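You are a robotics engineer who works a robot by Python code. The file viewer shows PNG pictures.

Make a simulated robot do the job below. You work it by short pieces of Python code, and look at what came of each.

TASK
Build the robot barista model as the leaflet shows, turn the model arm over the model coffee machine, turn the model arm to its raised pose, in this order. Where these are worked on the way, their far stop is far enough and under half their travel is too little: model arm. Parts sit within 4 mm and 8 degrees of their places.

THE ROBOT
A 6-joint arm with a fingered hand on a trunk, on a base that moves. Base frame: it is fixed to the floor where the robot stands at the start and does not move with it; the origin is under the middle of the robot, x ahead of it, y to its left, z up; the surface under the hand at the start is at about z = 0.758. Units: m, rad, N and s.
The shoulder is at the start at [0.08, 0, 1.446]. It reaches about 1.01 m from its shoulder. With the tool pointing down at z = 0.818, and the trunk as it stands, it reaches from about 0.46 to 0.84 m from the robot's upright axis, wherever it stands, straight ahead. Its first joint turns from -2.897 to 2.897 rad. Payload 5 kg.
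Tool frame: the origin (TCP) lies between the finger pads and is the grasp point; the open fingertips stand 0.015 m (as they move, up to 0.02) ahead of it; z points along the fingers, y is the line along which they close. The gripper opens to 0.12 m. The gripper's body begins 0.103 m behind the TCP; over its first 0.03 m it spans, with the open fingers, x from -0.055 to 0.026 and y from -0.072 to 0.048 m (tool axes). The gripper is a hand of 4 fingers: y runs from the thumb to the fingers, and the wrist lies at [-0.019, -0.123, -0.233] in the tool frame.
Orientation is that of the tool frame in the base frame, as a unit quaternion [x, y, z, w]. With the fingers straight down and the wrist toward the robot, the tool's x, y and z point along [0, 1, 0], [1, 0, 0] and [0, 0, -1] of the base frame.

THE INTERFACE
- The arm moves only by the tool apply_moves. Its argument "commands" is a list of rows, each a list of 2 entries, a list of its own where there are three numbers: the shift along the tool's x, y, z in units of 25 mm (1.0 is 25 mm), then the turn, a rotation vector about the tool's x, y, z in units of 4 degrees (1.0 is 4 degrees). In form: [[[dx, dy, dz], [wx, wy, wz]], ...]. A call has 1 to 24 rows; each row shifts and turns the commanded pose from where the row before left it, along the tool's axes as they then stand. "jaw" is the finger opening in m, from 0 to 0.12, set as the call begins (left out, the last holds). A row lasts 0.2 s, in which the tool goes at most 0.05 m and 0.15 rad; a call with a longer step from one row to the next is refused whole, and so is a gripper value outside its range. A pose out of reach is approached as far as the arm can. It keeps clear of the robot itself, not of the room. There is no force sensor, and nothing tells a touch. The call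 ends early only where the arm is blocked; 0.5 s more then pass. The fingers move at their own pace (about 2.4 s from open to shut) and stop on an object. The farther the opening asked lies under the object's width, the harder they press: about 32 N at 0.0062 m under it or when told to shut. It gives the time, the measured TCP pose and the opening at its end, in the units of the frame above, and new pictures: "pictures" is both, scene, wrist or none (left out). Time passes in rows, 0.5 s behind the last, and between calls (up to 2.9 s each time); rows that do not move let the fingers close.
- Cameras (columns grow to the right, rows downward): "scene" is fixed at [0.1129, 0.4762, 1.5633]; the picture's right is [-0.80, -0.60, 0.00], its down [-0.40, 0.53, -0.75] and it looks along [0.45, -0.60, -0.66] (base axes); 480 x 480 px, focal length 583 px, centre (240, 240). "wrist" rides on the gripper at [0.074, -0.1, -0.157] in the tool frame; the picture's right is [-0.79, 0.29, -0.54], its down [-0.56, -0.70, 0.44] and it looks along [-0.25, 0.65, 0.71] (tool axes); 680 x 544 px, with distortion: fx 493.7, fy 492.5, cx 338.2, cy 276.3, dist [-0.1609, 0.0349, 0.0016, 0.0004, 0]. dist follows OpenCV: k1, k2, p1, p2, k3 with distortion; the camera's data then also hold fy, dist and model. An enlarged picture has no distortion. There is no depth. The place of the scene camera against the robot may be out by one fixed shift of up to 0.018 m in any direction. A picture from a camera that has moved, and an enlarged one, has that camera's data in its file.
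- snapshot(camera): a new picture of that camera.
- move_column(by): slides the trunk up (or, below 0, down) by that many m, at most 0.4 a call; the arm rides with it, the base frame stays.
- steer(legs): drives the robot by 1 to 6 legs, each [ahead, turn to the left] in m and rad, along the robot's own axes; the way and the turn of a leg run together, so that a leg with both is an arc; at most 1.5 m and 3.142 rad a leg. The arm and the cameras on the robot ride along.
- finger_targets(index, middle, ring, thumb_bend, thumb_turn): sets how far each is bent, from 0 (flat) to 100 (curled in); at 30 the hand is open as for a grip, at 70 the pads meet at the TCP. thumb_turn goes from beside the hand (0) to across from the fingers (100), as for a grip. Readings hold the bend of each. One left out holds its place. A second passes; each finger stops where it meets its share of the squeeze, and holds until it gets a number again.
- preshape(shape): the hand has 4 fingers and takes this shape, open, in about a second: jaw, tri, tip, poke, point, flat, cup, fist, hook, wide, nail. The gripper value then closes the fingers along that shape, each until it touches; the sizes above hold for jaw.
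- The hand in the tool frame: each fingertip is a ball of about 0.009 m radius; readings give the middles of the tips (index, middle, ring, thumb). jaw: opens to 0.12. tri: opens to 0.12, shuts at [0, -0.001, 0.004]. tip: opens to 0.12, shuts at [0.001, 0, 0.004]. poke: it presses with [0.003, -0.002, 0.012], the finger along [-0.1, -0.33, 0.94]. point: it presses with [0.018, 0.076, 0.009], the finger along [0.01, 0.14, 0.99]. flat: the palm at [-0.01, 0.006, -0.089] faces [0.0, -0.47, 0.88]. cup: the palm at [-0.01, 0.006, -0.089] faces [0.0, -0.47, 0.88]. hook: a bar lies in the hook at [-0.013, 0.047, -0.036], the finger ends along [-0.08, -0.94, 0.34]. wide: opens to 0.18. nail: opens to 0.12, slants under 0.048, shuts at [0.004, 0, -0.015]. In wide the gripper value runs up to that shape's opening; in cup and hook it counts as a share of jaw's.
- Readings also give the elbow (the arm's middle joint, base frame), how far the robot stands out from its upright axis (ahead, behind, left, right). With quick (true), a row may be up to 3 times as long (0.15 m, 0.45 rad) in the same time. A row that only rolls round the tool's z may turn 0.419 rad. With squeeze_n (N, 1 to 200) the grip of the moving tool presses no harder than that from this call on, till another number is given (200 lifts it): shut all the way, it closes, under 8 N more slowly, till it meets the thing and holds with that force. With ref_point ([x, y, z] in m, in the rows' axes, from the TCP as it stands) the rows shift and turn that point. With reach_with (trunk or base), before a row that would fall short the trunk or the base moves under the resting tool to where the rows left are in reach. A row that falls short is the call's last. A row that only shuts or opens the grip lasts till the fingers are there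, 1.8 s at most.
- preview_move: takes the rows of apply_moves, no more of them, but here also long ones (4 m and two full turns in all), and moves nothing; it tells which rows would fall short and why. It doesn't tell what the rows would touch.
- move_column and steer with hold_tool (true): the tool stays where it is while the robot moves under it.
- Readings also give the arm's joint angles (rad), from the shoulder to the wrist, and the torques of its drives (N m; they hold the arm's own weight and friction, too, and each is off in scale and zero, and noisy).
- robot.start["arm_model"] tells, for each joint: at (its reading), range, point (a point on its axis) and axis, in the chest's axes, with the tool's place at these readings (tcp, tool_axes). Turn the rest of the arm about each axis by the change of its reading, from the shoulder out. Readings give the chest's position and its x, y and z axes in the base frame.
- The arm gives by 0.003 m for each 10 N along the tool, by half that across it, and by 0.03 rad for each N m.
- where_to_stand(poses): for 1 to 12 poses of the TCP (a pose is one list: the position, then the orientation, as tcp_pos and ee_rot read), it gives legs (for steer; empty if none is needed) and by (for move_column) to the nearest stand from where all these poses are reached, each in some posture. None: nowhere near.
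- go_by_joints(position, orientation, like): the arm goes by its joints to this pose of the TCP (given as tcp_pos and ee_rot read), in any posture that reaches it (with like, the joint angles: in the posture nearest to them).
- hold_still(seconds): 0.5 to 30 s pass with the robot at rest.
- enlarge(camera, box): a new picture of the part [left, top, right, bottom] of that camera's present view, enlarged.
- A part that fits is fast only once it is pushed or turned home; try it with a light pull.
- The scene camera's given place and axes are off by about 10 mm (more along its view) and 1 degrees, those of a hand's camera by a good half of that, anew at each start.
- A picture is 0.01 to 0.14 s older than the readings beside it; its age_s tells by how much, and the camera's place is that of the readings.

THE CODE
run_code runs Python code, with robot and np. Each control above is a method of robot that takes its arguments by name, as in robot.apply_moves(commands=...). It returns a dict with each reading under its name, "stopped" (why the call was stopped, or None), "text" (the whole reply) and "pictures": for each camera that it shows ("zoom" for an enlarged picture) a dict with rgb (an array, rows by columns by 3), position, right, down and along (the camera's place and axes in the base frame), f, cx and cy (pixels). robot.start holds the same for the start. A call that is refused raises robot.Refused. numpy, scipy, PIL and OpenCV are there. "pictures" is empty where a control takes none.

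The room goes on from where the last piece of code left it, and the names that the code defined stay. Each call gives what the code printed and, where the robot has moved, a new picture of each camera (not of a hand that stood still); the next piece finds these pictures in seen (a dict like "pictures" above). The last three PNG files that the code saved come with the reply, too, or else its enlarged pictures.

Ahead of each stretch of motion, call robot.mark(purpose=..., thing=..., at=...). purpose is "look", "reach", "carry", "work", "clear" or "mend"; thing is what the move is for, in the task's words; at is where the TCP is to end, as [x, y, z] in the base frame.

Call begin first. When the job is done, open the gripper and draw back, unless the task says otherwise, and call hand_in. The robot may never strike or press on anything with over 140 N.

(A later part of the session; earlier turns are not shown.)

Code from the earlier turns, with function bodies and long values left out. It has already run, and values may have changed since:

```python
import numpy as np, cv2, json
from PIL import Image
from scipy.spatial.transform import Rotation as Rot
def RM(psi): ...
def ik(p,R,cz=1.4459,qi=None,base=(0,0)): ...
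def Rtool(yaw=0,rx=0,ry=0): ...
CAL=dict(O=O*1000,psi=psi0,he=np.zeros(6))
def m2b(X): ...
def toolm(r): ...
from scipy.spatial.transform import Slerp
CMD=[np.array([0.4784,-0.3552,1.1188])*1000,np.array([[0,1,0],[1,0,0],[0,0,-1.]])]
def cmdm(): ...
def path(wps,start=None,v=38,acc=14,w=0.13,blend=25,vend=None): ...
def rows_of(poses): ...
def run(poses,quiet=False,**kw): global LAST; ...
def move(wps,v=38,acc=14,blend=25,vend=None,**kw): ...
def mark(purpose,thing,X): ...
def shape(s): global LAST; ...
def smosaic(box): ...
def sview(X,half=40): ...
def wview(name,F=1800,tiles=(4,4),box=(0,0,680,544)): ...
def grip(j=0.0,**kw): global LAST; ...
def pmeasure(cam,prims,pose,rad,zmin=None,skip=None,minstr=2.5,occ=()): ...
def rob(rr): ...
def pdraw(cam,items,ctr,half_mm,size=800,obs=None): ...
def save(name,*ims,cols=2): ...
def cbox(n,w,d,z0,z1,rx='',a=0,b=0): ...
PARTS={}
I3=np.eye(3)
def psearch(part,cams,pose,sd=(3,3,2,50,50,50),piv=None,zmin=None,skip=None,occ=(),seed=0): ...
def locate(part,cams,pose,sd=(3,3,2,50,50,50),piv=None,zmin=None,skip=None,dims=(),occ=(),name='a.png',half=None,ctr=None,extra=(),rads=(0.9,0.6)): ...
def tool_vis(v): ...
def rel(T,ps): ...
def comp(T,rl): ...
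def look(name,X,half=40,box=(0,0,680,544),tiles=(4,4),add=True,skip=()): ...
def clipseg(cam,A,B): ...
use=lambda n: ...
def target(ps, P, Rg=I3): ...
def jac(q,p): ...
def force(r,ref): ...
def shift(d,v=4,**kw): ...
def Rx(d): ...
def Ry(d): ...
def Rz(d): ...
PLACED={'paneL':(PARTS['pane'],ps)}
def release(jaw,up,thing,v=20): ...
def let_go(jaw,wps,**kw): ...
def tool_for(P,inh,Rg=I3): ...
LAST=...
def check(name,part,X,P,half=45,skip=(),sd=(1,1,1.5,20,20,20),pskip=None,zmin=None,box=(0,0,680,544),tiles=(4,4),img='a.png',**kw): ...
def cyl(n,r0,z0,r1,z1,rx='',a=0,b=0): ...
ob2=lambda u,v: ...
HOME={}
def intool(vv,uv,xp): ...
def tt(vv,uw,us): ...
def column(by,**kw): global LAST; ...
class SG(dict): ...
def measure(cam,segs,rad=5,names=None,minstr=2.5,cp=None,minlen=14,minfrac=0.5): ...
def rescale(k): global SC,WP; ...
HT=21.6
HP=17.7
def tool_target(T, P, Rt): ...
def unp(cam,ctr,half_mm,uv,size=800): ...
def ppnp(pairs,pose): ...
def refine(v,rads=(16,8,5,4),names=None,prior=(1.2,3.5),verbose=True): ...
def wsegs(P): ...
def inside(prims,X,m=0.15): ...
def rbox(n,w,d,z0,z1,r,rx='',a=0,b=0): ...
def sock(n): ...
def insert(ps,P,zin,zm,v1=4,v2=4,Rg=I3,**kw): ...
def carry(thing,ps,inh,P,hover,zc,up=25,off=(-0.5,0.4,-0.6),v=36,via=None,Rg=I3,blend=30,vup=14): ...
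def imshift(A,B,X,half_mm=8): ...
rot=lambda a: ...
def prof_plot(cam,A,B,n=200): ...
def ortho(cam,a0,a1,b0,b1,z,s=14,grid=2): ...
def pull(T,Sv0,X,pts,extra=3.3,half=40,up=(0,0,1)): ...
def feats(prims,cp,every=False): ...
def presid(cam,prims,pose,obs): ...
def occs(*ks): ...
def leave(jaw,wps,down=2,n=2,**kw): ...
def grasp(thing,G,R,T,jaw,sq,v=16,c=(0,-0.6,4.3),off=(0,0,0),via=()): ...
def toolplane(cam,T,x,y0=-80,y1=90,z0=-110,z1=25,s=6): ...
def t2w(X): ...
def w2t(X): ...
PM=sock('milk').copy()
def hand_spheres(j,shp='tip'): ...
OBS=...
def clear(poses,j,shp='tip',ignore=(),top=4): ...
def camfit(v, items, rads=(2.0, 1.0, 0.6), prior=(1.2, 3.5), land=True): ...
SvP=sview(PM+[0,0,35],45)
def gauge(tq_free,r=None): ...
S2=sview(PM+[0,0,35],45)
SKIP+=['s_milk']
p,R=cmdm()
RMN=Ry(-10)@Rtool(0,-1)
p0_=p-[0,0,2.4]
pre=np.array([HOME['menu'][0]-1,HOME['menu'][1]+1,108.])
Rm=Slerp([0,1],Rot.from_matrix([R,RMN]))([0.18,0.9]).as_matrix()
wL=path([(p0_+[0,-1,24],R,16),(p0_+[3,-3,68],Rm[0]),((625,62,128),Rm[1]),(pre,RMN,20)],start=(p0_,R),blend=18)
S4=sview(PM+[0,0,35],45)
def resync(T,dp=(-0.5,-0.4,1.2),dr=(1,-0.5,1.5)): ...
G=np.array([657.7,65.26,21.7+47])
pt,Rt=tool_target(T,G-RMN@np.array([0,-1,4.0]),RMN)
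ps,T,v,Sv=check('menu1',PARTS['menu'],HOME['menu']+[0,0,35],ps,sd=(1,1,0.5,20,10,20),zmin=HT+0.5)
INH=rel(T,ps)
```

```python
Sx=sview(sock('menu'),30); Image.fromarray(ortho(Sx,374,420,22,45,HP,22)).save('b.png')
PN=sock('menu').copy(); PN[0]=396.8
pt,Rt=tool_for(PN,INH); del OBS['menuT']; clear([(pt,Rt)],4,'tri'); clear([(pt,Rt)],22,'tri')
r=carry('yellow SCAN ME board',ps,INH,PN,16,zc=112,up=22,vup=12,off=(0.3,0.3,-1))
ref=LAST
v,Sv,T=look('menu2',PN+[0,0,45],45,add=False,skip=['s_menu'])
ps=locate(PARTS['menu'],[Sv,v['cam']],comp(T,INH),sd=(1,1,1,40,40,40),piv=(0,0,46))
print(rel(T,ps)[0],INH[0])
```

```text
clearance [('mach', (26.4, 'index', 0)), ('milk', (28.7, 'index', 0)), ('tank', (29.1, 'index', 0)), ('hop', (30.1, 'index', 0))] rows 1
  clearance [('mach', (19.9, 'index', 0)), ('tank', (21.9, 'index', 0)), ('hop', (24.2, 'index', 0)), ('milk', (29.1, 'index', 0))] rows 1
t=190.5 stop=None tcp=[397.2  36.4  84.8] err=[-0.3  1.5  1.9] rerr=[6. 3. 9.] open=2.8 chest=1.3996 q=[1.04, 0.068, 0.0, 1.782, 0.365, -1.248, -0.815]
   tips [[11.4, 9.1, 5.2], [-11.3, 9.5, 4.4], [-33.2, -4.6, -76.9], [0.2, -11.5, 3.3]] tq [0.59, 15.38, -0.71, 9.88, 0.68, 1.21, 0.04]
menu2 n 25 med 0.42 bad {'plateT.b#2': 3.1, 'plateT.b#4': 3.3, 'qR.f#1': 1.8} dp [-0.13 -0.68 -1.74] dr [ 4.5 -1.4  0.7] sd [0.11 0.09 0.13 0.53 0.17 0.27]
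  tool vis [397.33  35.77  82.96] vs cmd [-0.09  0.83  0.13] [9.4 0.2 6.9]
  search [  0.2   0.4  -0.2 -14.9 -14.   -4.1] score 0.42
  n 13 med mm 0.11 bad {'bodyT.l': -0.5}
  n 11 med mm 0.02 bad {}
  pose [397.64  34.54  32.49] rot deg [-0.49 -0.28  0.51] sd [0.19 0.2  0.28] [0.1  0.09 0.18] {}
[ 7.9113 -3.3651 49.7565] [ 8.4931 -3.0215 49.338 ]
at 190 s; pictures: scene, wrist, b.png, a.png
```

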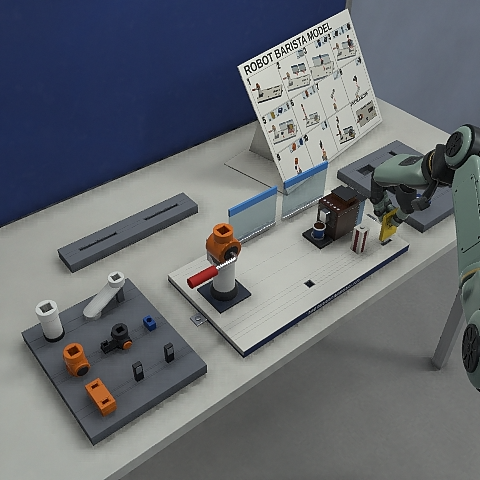

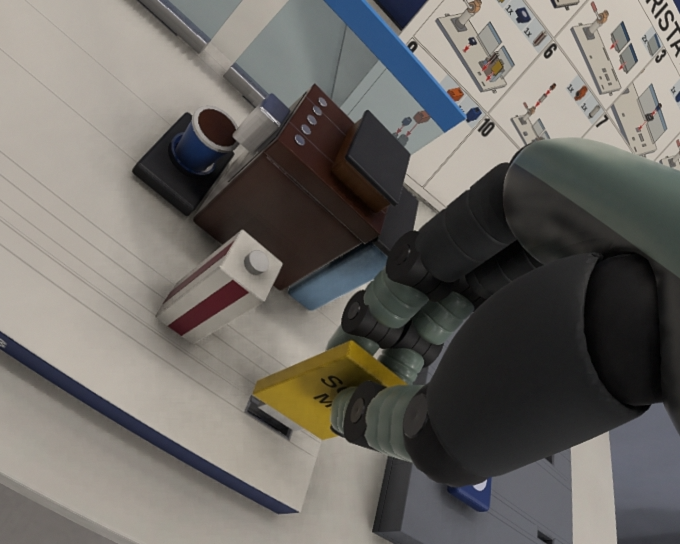

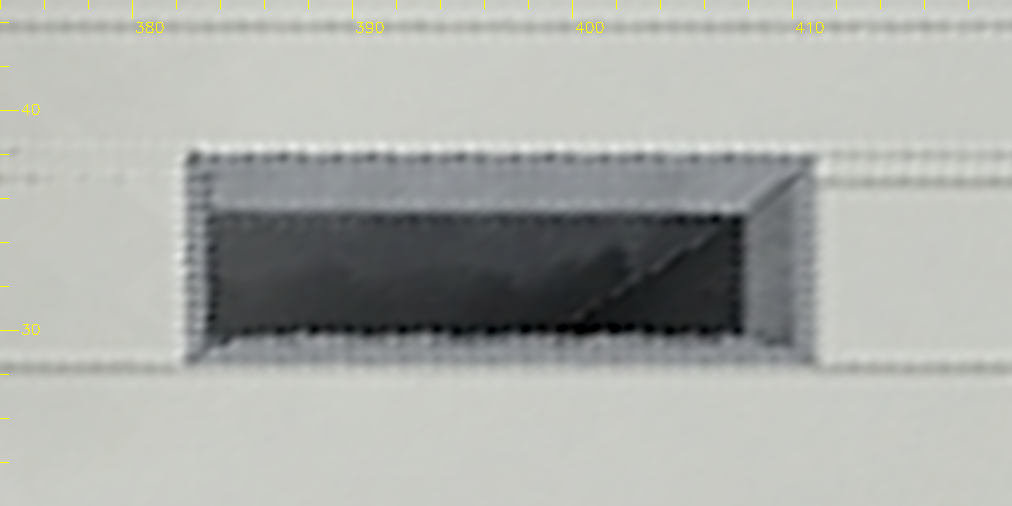

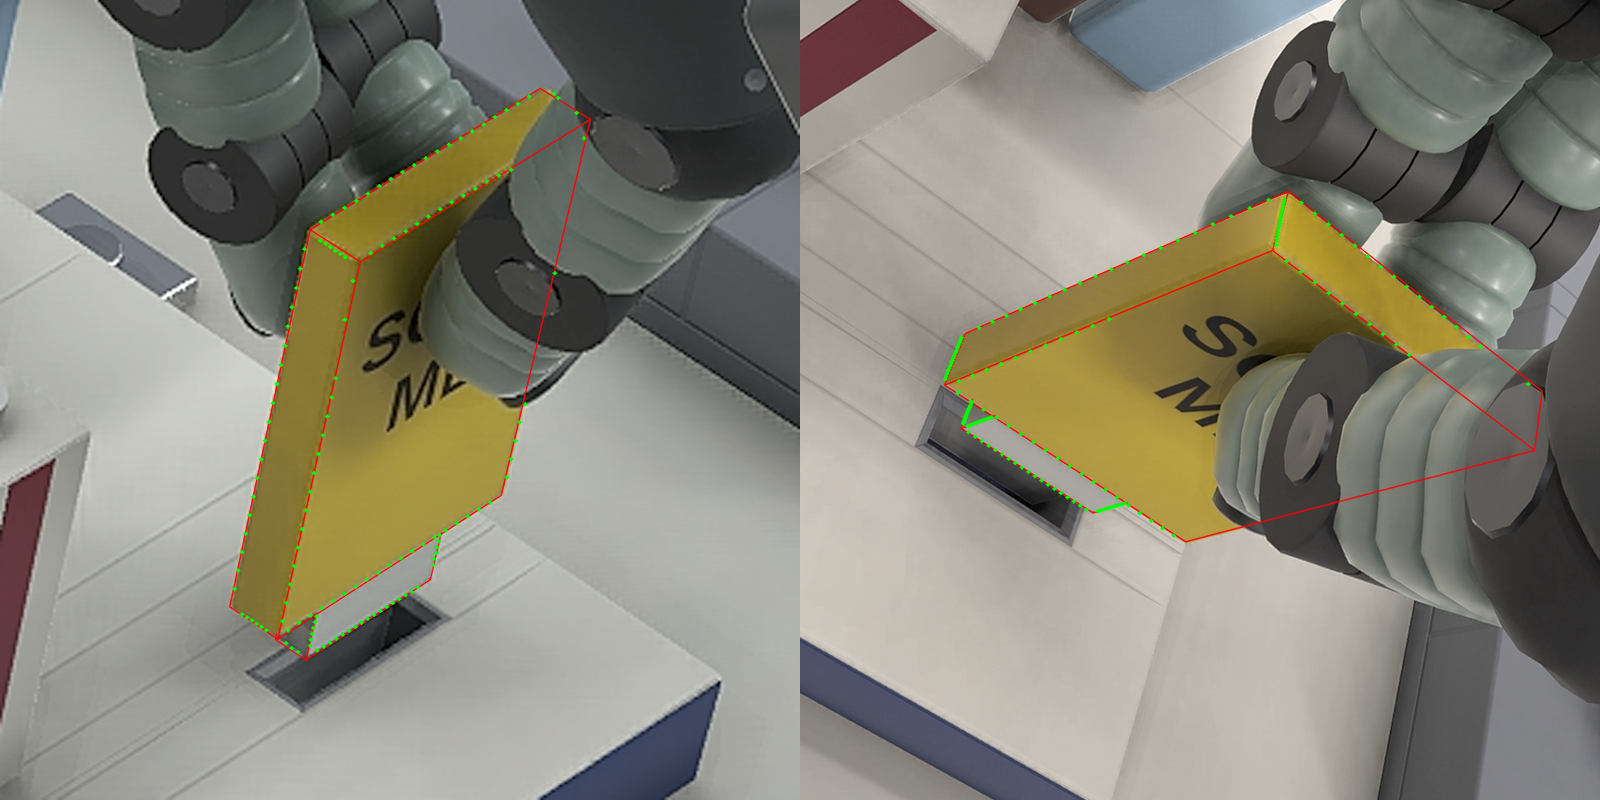

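```python
PN[1]=33.25
def press_check(thing,part,ps,P,X,pts,zin=-9.5,zm=12,sq=22,extra=2.2,skip=(),zmin=None,pskip=None,occ=(),half=45,Rg=I3,v1=4,dopull=True):
    global SvP
    off0=toolm(ref)[0][2]-cmdm()[0][2]; tq=ref['joint torques'][3]
    mark('work',thing,target(ps,P,Rg)[0])
    r=insert(ps,P,zin,zm,v1=v1,squeeze_n=sq,Rg=Rg); Fp=gauge(tq); print('  press N',Fp,force(r,ref).round(1))
    v,Sv,T=look('pressed',X,half,add=False,skip=skip); SvP=Sv
    p1=locate(part,[Sv,v['cam']],(P,Rg),sd=(0.7,0.7,2,20,20,20),zmin=zmin,skip=pskip,occ=occ,name='b.png')
    if not dopull or abs(p1[0][2]-P[2])>1.2 or Fp>-9: print('  NOT PULLED'); return p1,T,v,Sv
    comp_=T[0][2]-cmdm()[0][2]-TOFF
    r=shift([0,0,comp_+extra],v=5); print('  comp',round(comp_,1),'pull N',gauge(tq+0.3))
    v,Sv,T=look('pulled',X,half,add=False,skip=skip); print('  image shift',imshift(SvP,Sv,pts))
    p2=locate(part,[Sv,v['cam']],p1,sd=(0.7,0.7,2,20,20,20),zmin=zmin,skip=pskip,occ=occ,name='a.png')
    return p2,T,v,Sv
TOFF=T[0][2]-cmdm()[0][2]
ps,T,v,Sv=press_check('yellow SCAN ME board',PARTS['menu'],ps,PN,PN+[0,0,35],[PN+(-21,0,61),PN+(-21,0,30),PN+(21,-4,3)],zmin=HP+0.5,skip=['s_menu'],extra=2.5)
```

```text
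t=192.3 stop=None tcp=[398.   34.4  67.2] err=[1.2 1.2 8.6] rerr=[10. -0. -1.] open=2.1 chest=1.3994 q=[1.042, 0.058, 0.0, 1.74, 0.375, -1.189, -0.824]
   tips [[11.9, 7.9, 4.8], [-12.3, 9.1, 4.2], [-33.2, -4.6, -76.9], [0.2, -11.5, 3.3]] tq [0.71, 7.23, -0.34, 2.89, -0.86, -0.1, -0.13]
  press N -15.5 [-2.1 -0.8 16.8]
pressed n 25 med 0.25 bad {'plateT.b#3': 2.4, 'trT.l#3': -2.7} dp [ 0.39 -0.79 -1.41] dr [ 5.9  0.6 -1.7] sd [0.11 0.06 0.11 0.42 0.17 0.24]
  tool vis [397.57  34.99  66.71] vs cmd [0.74 1.76 8.16] [14.6 -1.9  1.4]
  search [  0.4   0.1  -1.5 -16.6  11.1   0.2] score 0.37
  n 6 med mm 0.08 bad {}
  n 5 med mm 0.03 bad {}
  pose [397.24  33.38  15.94] rot deg [-1.2   0.76  0.19] sd [0.31 0.27 0.36] [0.35 0.3  0.27] {}
  NOT PULLED
at 192 s; pictures: scene, wrist, b.png
```

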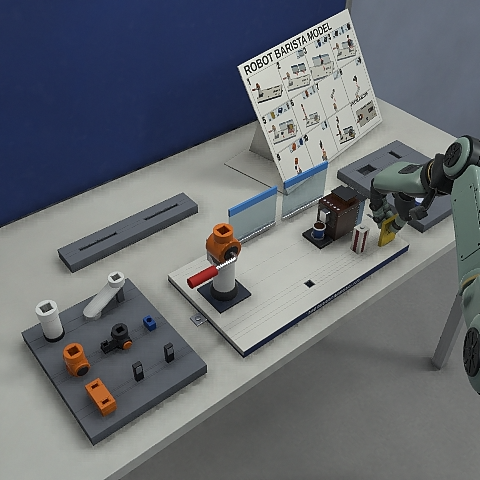

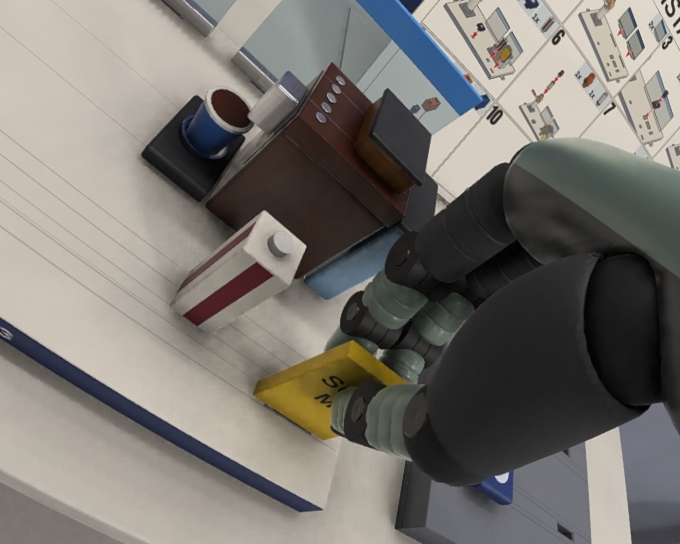

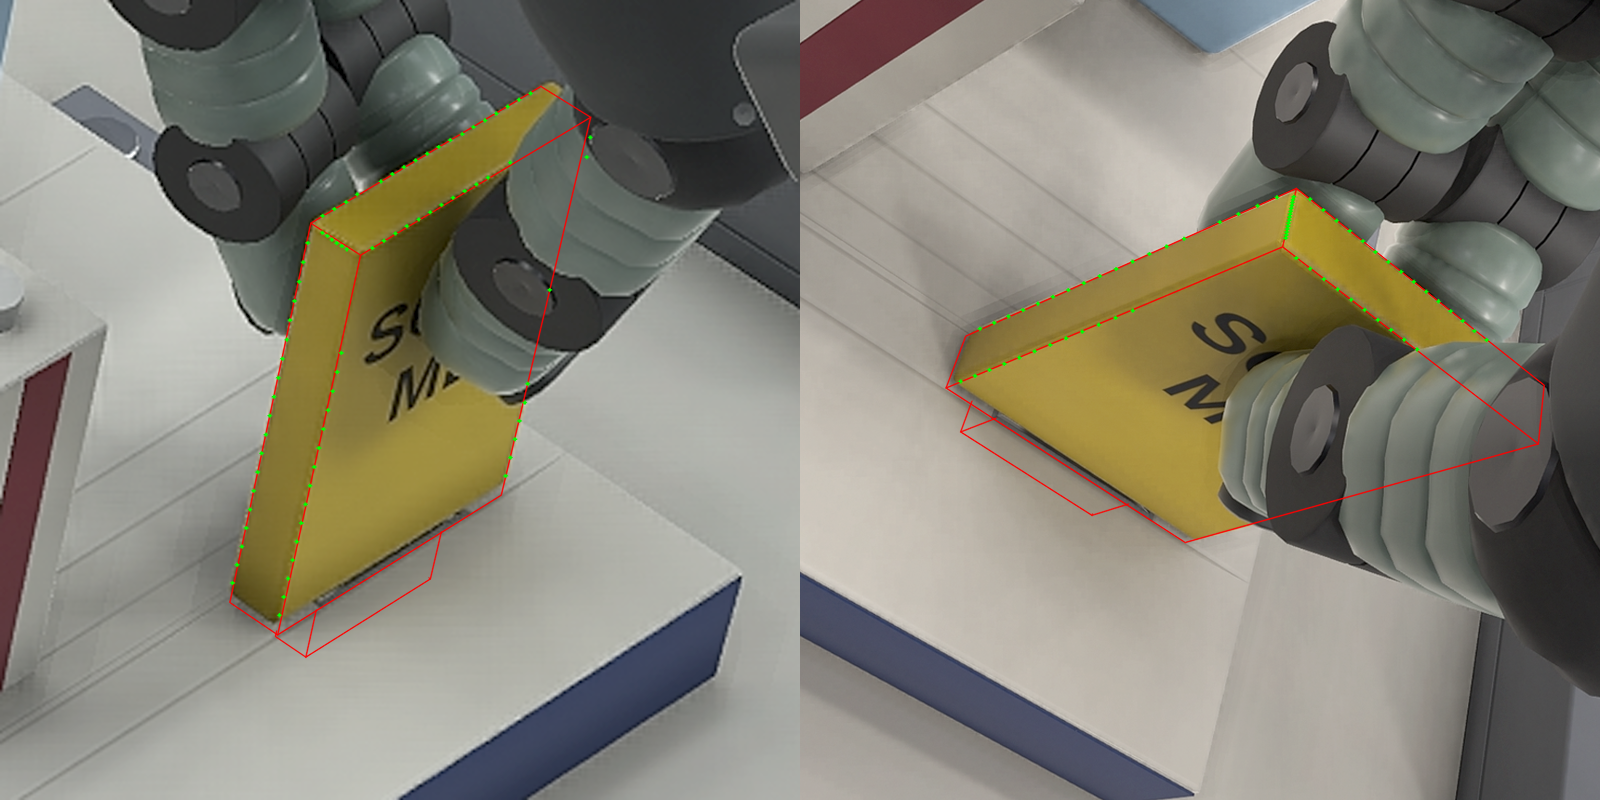

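```python
p1=ps
r=shift([0,0,8.0+1.5+1.8],v=5); print('pull N',gauge(10.2))
v,Sv,T=look('pulled',PN+[0,0,35],45,add=False,skip=['s_menu']); print('  image shift',imshift(SvP,Sv,[PN+(-21,0,61),PN+(-21,0,30),PN+(21,-4,3)]))
ps=locate(PARTS['menu'],[Sv,v['cam']],(PN,I3),sd=(0.7,0.7,2,20,20,20),zmin=HP-0.5)
```

```text
t=193.2 stop=None tcp=[396.3  35.3  67.6] err=[-0.5  2.1 -2.3] rerr=[1. 4. 2.] open=2.1 chest=1.3984 q=[1.044, 0.056, 0.0, 1.752, 0.372, -1.206, -0.817]
   tips [[11.9, 7.9, 4.8], [-11.7, 9.4, 4.1], [-33.2, -4.6, -76.9], [0.2, -11.5, 3.3]] tq [-0.24, 13.63, -0.42, 10.15, 0.66, 0.85, 0.13]
pull N -0.1
pulled n 22 med 0.33 bad {'trT.r#0': 1.6, 'right.x#1': -1.7} dp [-0.6   0.68  1.8 ] dr [-4.3  0.3 -0.5] sd [0.12 0.07 0.12 0.46 0.2  0.24]
  tool vis [395.76  34.31  69.26] vs cmd [-1.07  1.08 -0.59] [-2.2  3.3  0.8]
  image shift [([0.04, 0.02], 0.99), ([0.08, -0.36], 0.998), ([0.0, -0.01], 1.0)]
  search [-1.1 -0.6  1.8  2.5 -6.7 -3.9] score 0.35
  n 7 med mm 0.07 bad {'bodyT.b': 0.5}
  n 7 med mm 0.06 bad {'bodyT.f': 0.4}
  pose [395.39  32.51  19.71] rot deg [ 0.01 -0.17  0.17] sd [0.18 0.21 0.37] [0.16 0.14 0.28] {}
at 193 s; pictures: scene, wrist, a.png
```

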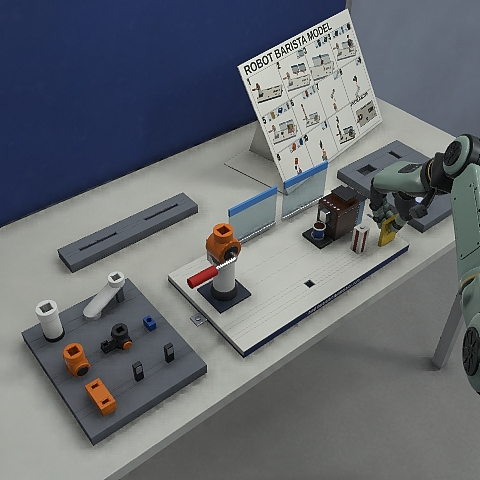

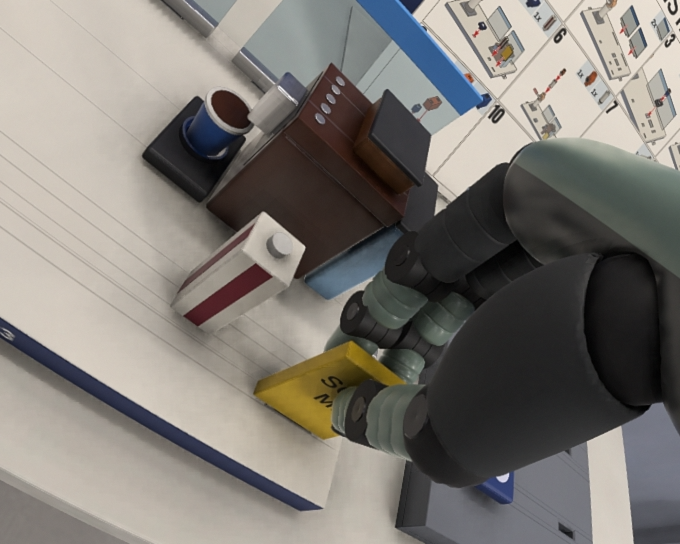

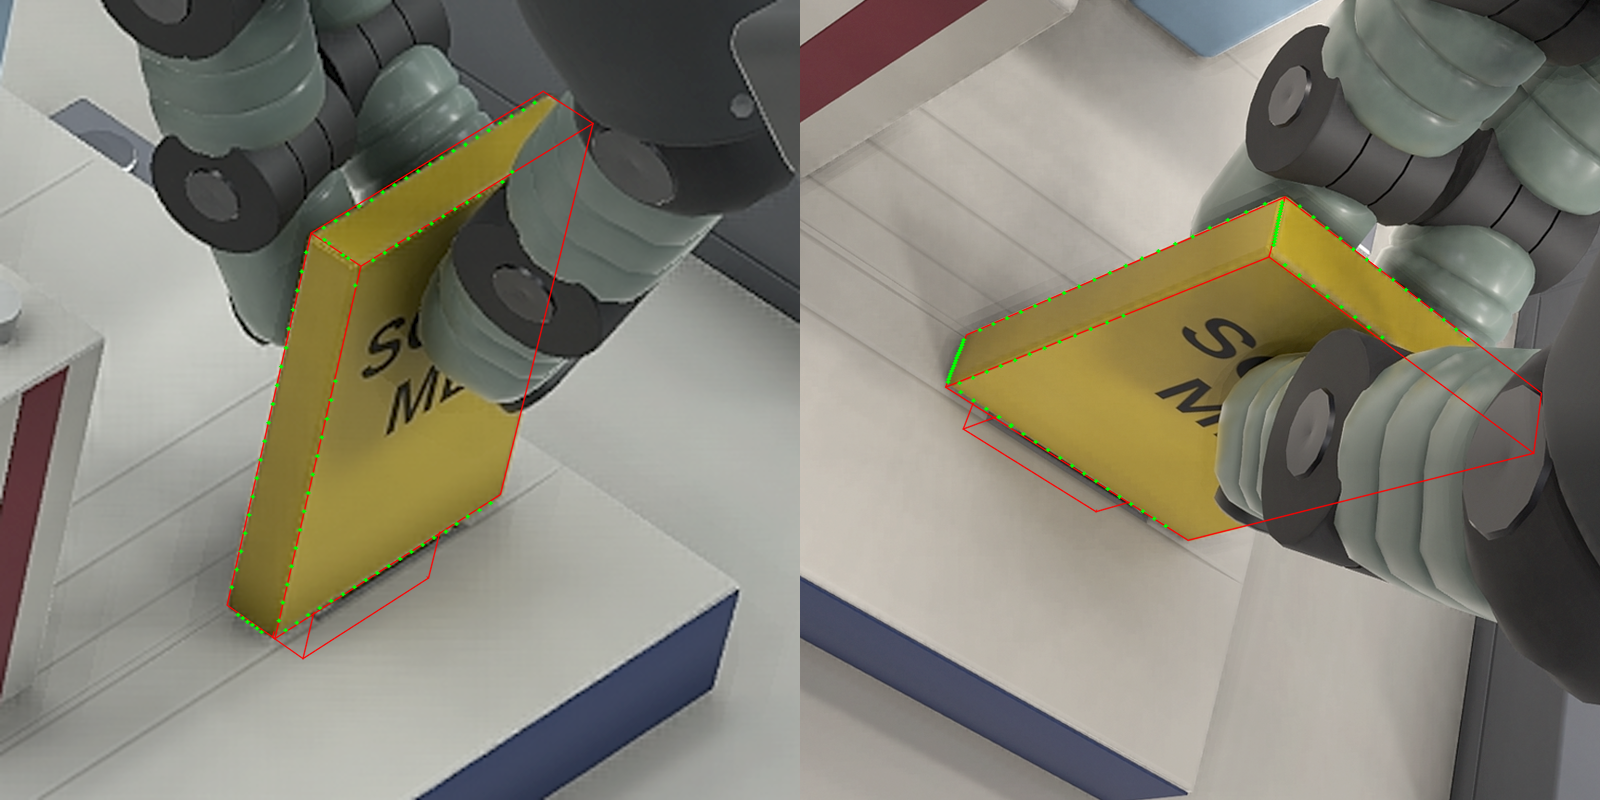

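```python
for S_ in (SvP,Sv):
    locate(PARTS['menu'],[S_],(PN,I3),sd=(0.25,0.25,2,20,20,20),zmin=HP+0.3,name=None)
T=camfit(v,[(*PLACED['mach'],'peg|sock'),(*PLACED['drip'],'peg'),(*PLACED['milk'],'peg')])
ps=locate(PARTS['menu'],[Sv,v['cam']],(PN,I3),sd=(0.7,0.7,2,20,20,20),zmin=HP-0.5)
save('b.png',pdraw(SvP,[],PN+[0,0,10],28),pdraw(Sv,[],PN+[0,0,10],28))
```

```text
search [ 0.   0.   0.  -2.8  0.8 -4.5] score 0.4
  n 9 med mm 0.12 bad {'bodyT.l': -0.6}
  pose [396.83  33.3   18.21] rot deg [ 0.09 -0.26 -0.31] sd [0.22 0.17 0.34] [0.2  0.4  0.27] {}
  search [-0.1  0.1  0.6  5.1 -2.2 -7.2] score 0.42
  n 8 med mm 0.07 bad {}
  pose [396.75  33.3   18.31] rot deg [ 0.25 -0.06 -0.44] sd [0.22 0.16 0.34] [0.2  0.33 0.27] {}
  camfit dp [0.47 0.13 0.08] dr [ 1.4  0.1 -0.1] tool [396.83  34.56  68.15] vs cmd [ 0.    1.33 -1.71] [(9, np.float64(0.17)), (10, np.float64(0.21)), (25, np.float64(0.09))] 22 0.41
  search [ 0.3  0.2  0.4  5.  -5.9 -5.5] score 0.39
  n 7 med mm 0.05 bad {'bodyT.l': -0.6}
  n 7 med mm 0.12 bad {}
  pose [396.91  33.54  17.67] rot deg [-0.12 -0.02  0.36] sd [0.18 0.2  0.35] [0.15 0.13 0.28] {}
at 193 s; pictures: a.png, b.png
```

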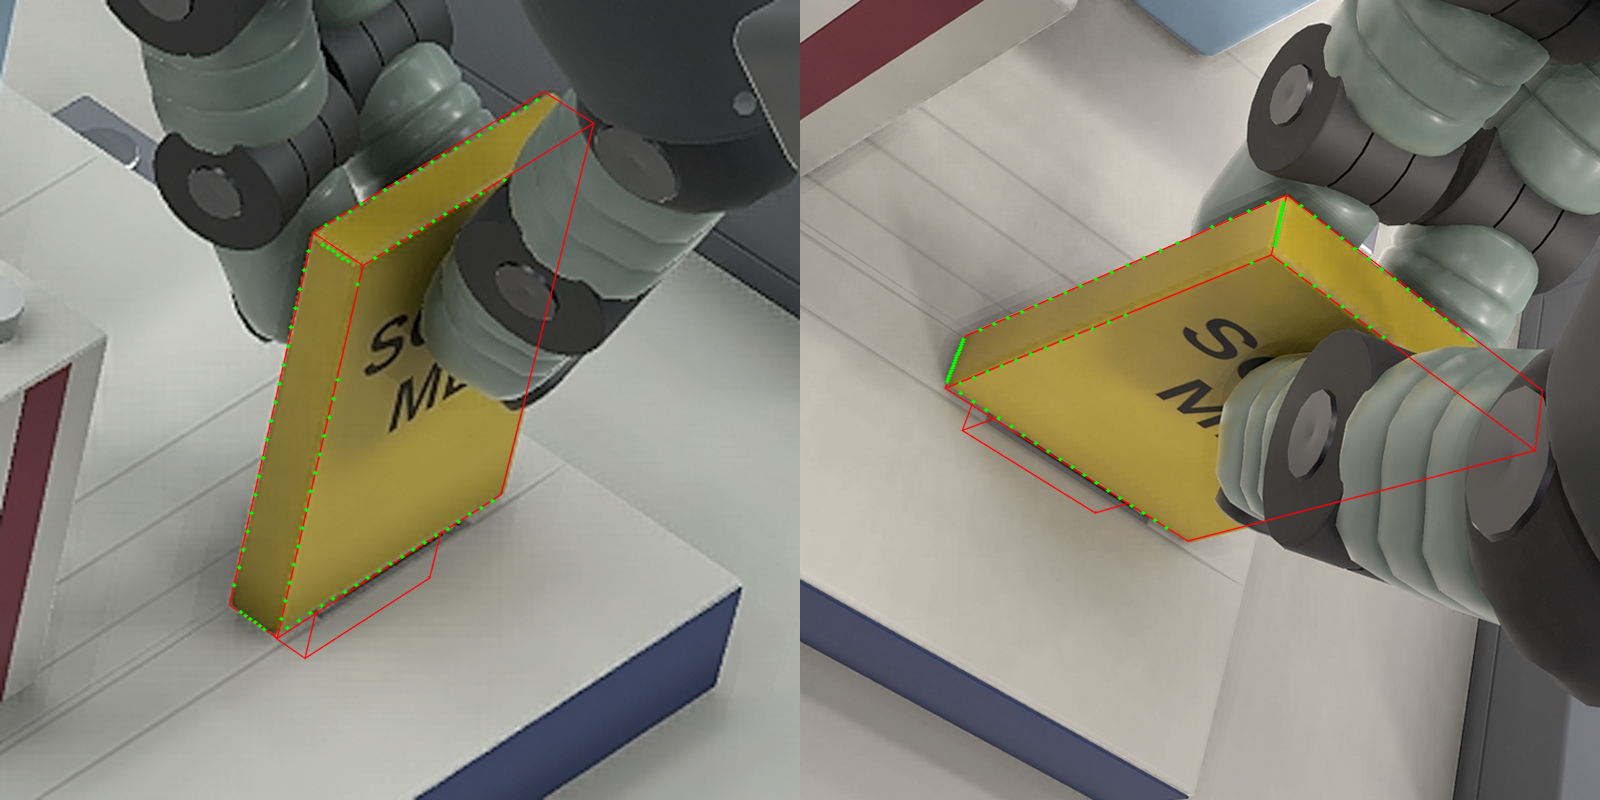

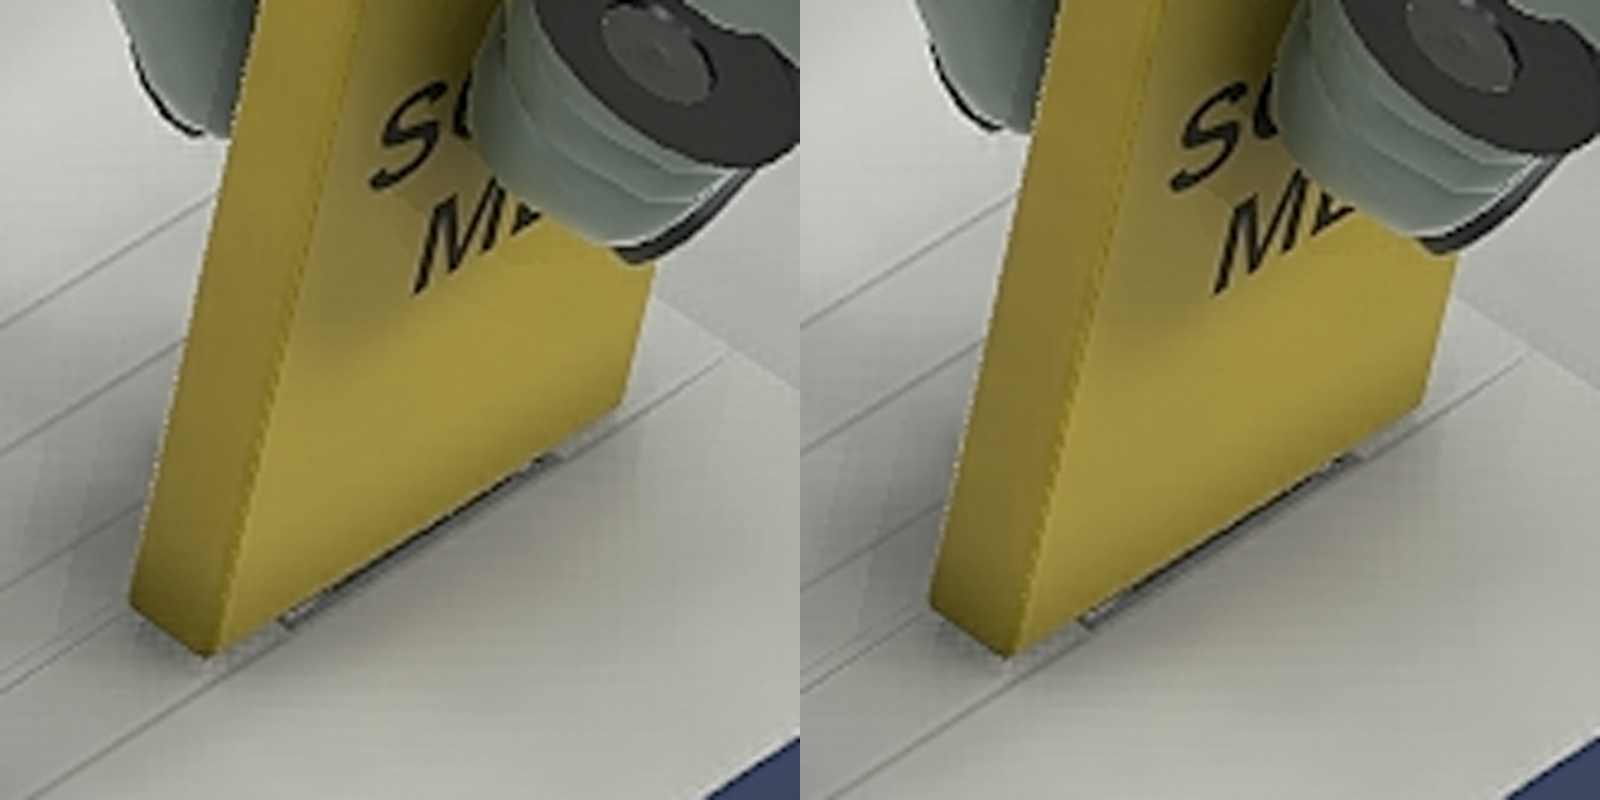

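```python
print(force(LAST,ref).round(1))
PLACED['menu']=(PARTS['menu'],(np.array([396.8,33.3,18.1]),I3)); SKIP+=['s_menu']; OBS['menu']=(375,418.5,29,37.5,17,80)
LMK={'mach':'peg|sock','drip':'peg','milk':'peg','menu':'peg','paneL':'peg','paneR':'peg','pad':'peg|neck'}
def look(name,X,half=40,box=(0,0,680,544),tiles=(4,4),add=False,skip=(),more=()):
    v=wview(name,tiles=tiles,box=box); v['skip']=list(SKIP)+list(skip); v['cmd']=(CMD[0].copy(),CMD[1].copy()); c=v['cam']
    def inview(pl):
        x=pl[1][0]+pl[1][1]@np.array(pl[0].get('c',(0,0,10)),float); d=(x-c.p)@c.R; uv=c.proj(x)
        return d[2]>50 and 0<uv[0]<c.img.shape[1] and 0<uv[1]<c.img.shape[0] and c.img[int(uv[1]),int(uv[0])].sum()>0
    items=[(*PLACED[k],s) for k,s in LMK.items() if k in PLACED and not k.startswith('pane') and inview(PLACED[k])]+list(more)
    if items: T=camfit(v,items)
    else:
        refine(v); T=tool_vis(v); pc,Rc_=cmdm(); print('  tool vis',T[0].round(2),'vs cmd',(T[0]-pc).round(2),(Rot.from_matrix(T[1]@Rc_.T).as_rotvec()*1000).round(1))
    return v,sview(X,half),T
p,R=cmdm(); RPD=Ry(-3)@Rtool(0,-1)
pre=np.array([537.5,66,21.6+11+4+30.])
wL=path([(p+[0,0,20],R,18),(p+[12,2,40],R),((520,62,100),RPD),(pre,RPD,18)],start=(p-[0,0,2],R),blend=16)
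for i in range(0,8): clear([wL[i]],min(58,16+10*i),'tri',top=2)
clear(wL[8:],58,'tri')
```

```text
[ 1.2  1.7 -0.8]
  clearance [('menu', (2.6, 'middle', 0)), ('mach', (26.8, 'index', 0))] rows 1
  clearance [('menu', (11.5, 'thumb', 0)), ('mach', (28.6, 'index', 0))] rows 1
  clearance [('menu', (21.6, 'thumb', 0)), ('tank', (30.1, 'index', 0))] rows 1
  clearance [('menu', (24.0, 'thumb', 0)), ('tank', (28.4, 'index', 0))] rows 1
  clearance [('menu', (34.5, 'thumb', 0)), ('tank', (40.6, 'index', 0))] rows 1
  clearance [('padT', (57.3, 'middle', 0)), ('menu', (60.5, 'thumb', 0))] rows 1
  clearance [('padT', (51.8, 'middle', 0)), ('trayR', (65.4, 'index', 0))] rows 1
  clearance [('padT', (43.3, 'index', 0)), ('trayR', (56.5, 'index', 0))] rows 1
  clearance [('padT', (21.9, 'index', 1)), ('trayR', (31.1, 'index', 1)), ('table', (52.7, 'index', 1)), ('plate', (88.3, 'index', 1))] rows 2
at 193 s; pictures: none, as the robot has not moved
```

```python
mark('work','yellow SCAN ME board',cmdm()[0]+[0,0,1.6])
r=shift([0,0,1.6],v=3); print('pull N',gauge(9.9),force(r,ref).round(1))
v,Sv,T=look('pulled',PN+[0,0,35],45); print('  image shift',imshift(SvP,Sv,[PN+(-21,0,55),PN+(-21,0,4),PN+(21,-4,3)],5))
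save('b.png',pdraw(SvP,[],PN+[0,0,10],28),pdraw(Sv,[],PN+[0,0,10],28))
```

```text
t=193.9 stop=None tcp=[397.9  33.2  72.4] err=[ 1.1 -0.   0.9] rerr=[ 4.  5. -2.] open=2.0 chest=1.3995 q=[1.044, 0.056, 0.0, 1.761, 0.372, -1.213, -0.813]
   tips [[11.9, 7.9, 4.8], [-11.7, 9.4, 4.1], [-33.2, -4.6, -76.9], [0.2, -11.5, 3.3]] tq [0.45, 13.5, -0.23, 9.89, 0.66, 1.03, 0.0]
pull N -0.0 [0.4 0.6 0.2]
  camfit dp [-0.29 -0.05 -0.36] dr [ 1.7  0.5 -1.5] tool [396.26  33.84  71.97] vs cmd [-0.57  0.61  0.52] [(11, np.float64(0.17)), (10, np.float64(0.21)), (25, np.float64(0.1)), (4, np.float64(0.11))] 25 0.58
  image shift [([1.38, -3.46], 0.863), ([0.77, -2.55], 0.874), ([-0.05, -0.76], 0.861)]
at 194 s; pictures: scene, wrist, b.png
```

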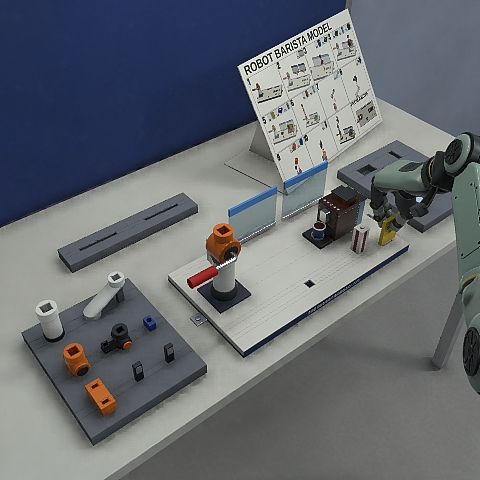

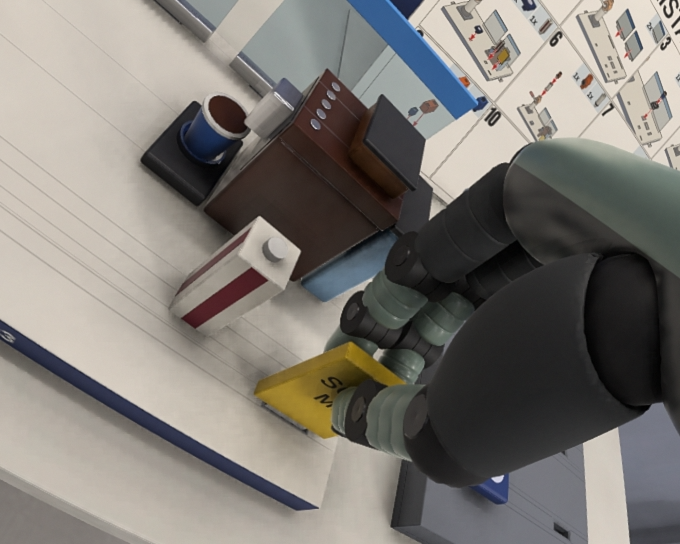

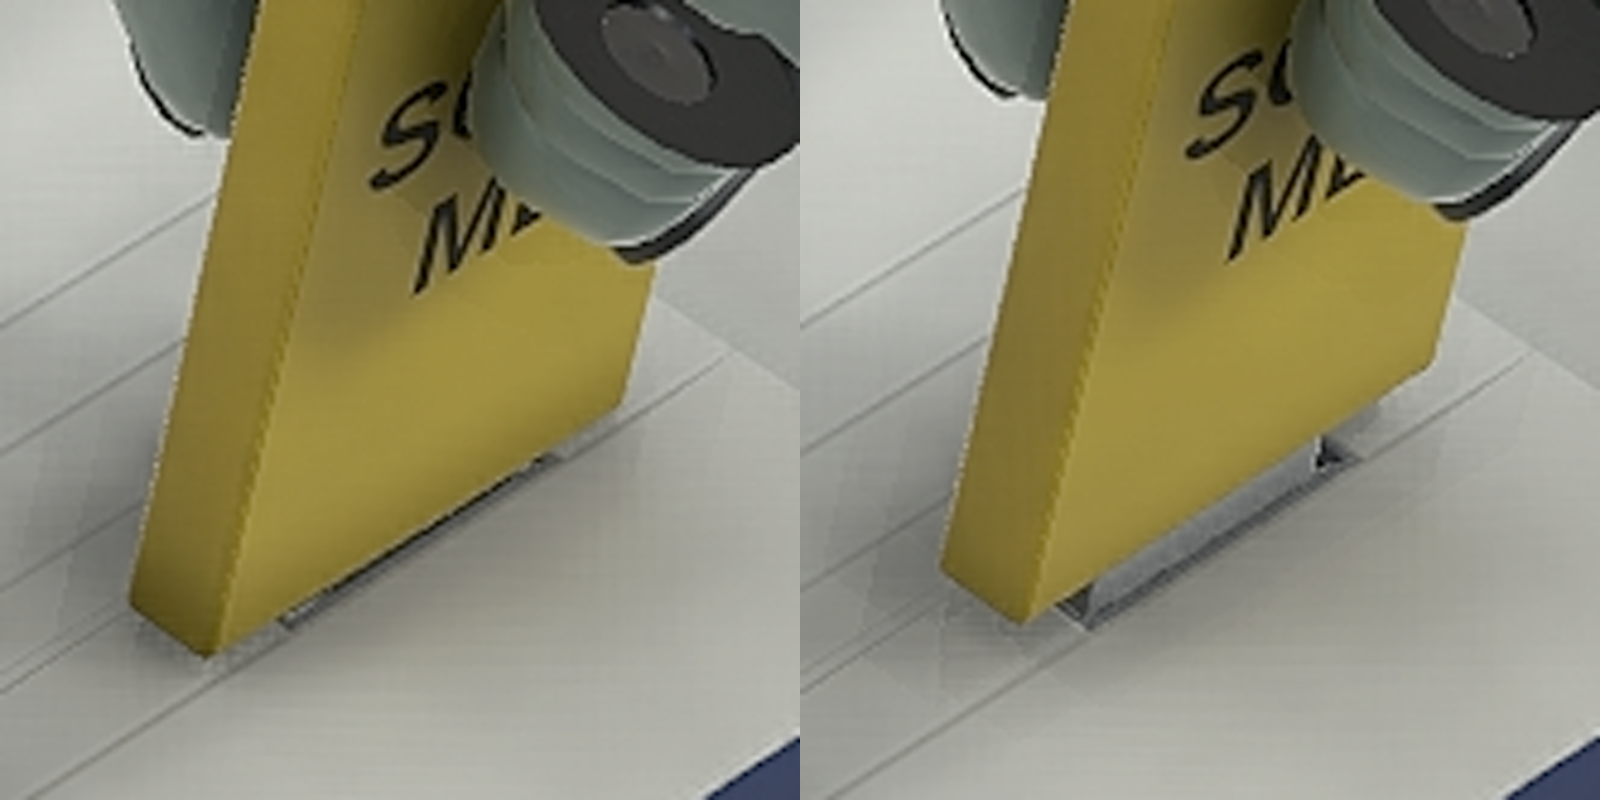

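```python
ps=locate(PARTS['menu'],[Sv,v['cam']],(PN+[0,0,4],I3),sd=(0.7,0.7,2,20,20,20),zmin=HP+0.3,name='b.png')
PNs=PN+[0,0,0.3]; p,R=cmdm()
t1=target(ps,PNs+[0,0,19]); t2=target(ps,PNs+[0,0,11.5]); t3=target(ps,PNs+[0,0,-8]); tn=target(ps,PNs); print(tn[0])
mark('mend','yellow SCAN ME board',tn[0])
r=run(path([(p+[0,0,8],R),t1],v=8,blend=3,vend=2)+path([(*t2,6),(*t3,4)],start=t1,v=4,blend=1,vend=2)); print(gauge(9.9))
v,SvP,T=look('pressed',PN+[0,0,35],45)
p1=locate(PARTS['menu'],[SvP],(PN,I3),sd=(0.25,0.25,2,20,20,20),zmin=HP+0.3,name=None)
mark('work','yellow SCAN ME board',tn[0])
r=move([(tn[0]+[0,0,1.2],tn[1])],v=5,vend=2); print(gauge(9.9))
v,Sv,T=look('pulled',PN+[0,0,35],45); print('  image shift',imshift(SvP,Sv,[PN+(-21,0,55),PN+(-21,0,4),PN+(21,-4,3)],5))
p2=locate(PARTS['menu'],[Sv],(PN,I3),sd=(0.25,0.25,2,20,20,20),zmin=HP+0.3,name=None)
save('a.png',pdraw(SvP,[],PN+[0,0,10],28),pdraw(Sv,[],PN+[0,0,10],28))
```

```text
search [ -0.   -0.1   0.2  14.4 -12.5   2.4] score 0.4
  n 8 med mm 0.07 bad {'bodyT.l': -0.6}
  n 9 med mm 0.12 bad {}
  pose [396.57  33.05  21.86] rot deg [ 0.59 -0.52  0.49] sd [0.19 0.17 0.31] [0.14 0.12 0.21] {}
[397.5122  33.9382  67.5837]
t=196.2 stop=None tcp=[396.6  34.5  67.8] err=[-0.9  0.6  8.2] rerr=[13. -0.  1.] open=2.0 chest=1.4002 q=[1.04, 0.061, 0.0, 1.74, 0.367, -1.199, -0.806]
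   tips [[11.9, 7.9, 4.8], [-11.7, 9.4, 4.1], [-33.2, -4.6, -76.9], [0.2, -11.5, 3.3]] tq [1.27, 9.91, -0.2, 4.48, -0.77, 0.5, -0.23]
-12.1
  camfit dp [-0.24  0.12 -0.03] dr [ 1.  -1.7  1.3] tool [397.11  35.48  67.36] vs cmd [-0.4   1.54  7.78] [(9, np.float64(0.22)), (10, np.float64(0.22)), (25, np.float64(0.09)), (6, np.float64(0.17))] 23 0.32
  search [-0.1 -0.   0.7 -8.5 -1.2 -7.2] score 0.42
  n 9 med mm 0.14 bad {'bodyT.r': -0.5, 'bodyT.l': -0.4}
  pose [396.73  33.22  18.37] rot deg [-0.57 -0.38 -0.22] sd [0.22 0.16 0.34] [0.2  0.37 0.27] {}
t=197.0 stop=None tcp=[396.   36.3  68.8] err=[-1.6  2.4 -0. ] rerr=[9. 1. 1.] open=1.9 chest=1.3986 q=[1.04, 0.059, 0.0, 1.751, 0.363, -1.21, -0.803]
   tips [[11.9, 7.9, 4.8], [-11.7, 9.4, 4.1], [-33.2, -4.6, -76.9], [0.2, -11.5, 3.3]] tq [0.47, 16.44, 0.22, 11.69, 0.9, 1.35, 0.07]
4.0
  camfit dp [-0.37  0.25 -0.7 ] dr [ 3.1 -0.2  0.2] tool [396.89  34.83  68.15] vs cmd [-0.62  0.9  -0.63] [(11, np.float64(0.19)), (10, np.float64(0.22)), (25, np.float64(0.09)), (7, np.float64(0.14))] 24 0.6
  image shift [([0.25, 1.24], 0.984), ([-0.05, 0.04], 0.98), ([0.02, 0.04], 0.993)]
  search [ 0.   0.   0.1 -1.8 -0.2 -6.5] score 0.41
  n 8 med mm 0.12 bad {'bodyT.l': -0.5}
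  pose [396.82  33.28  18.25] rot deg [ 0.14 -0.41 -0.41] sd [0.22 0.16 0.35] [0.2  0.39 0.27] {}
at 197 s; pictures: scene, wrist, b.png, a.png
```

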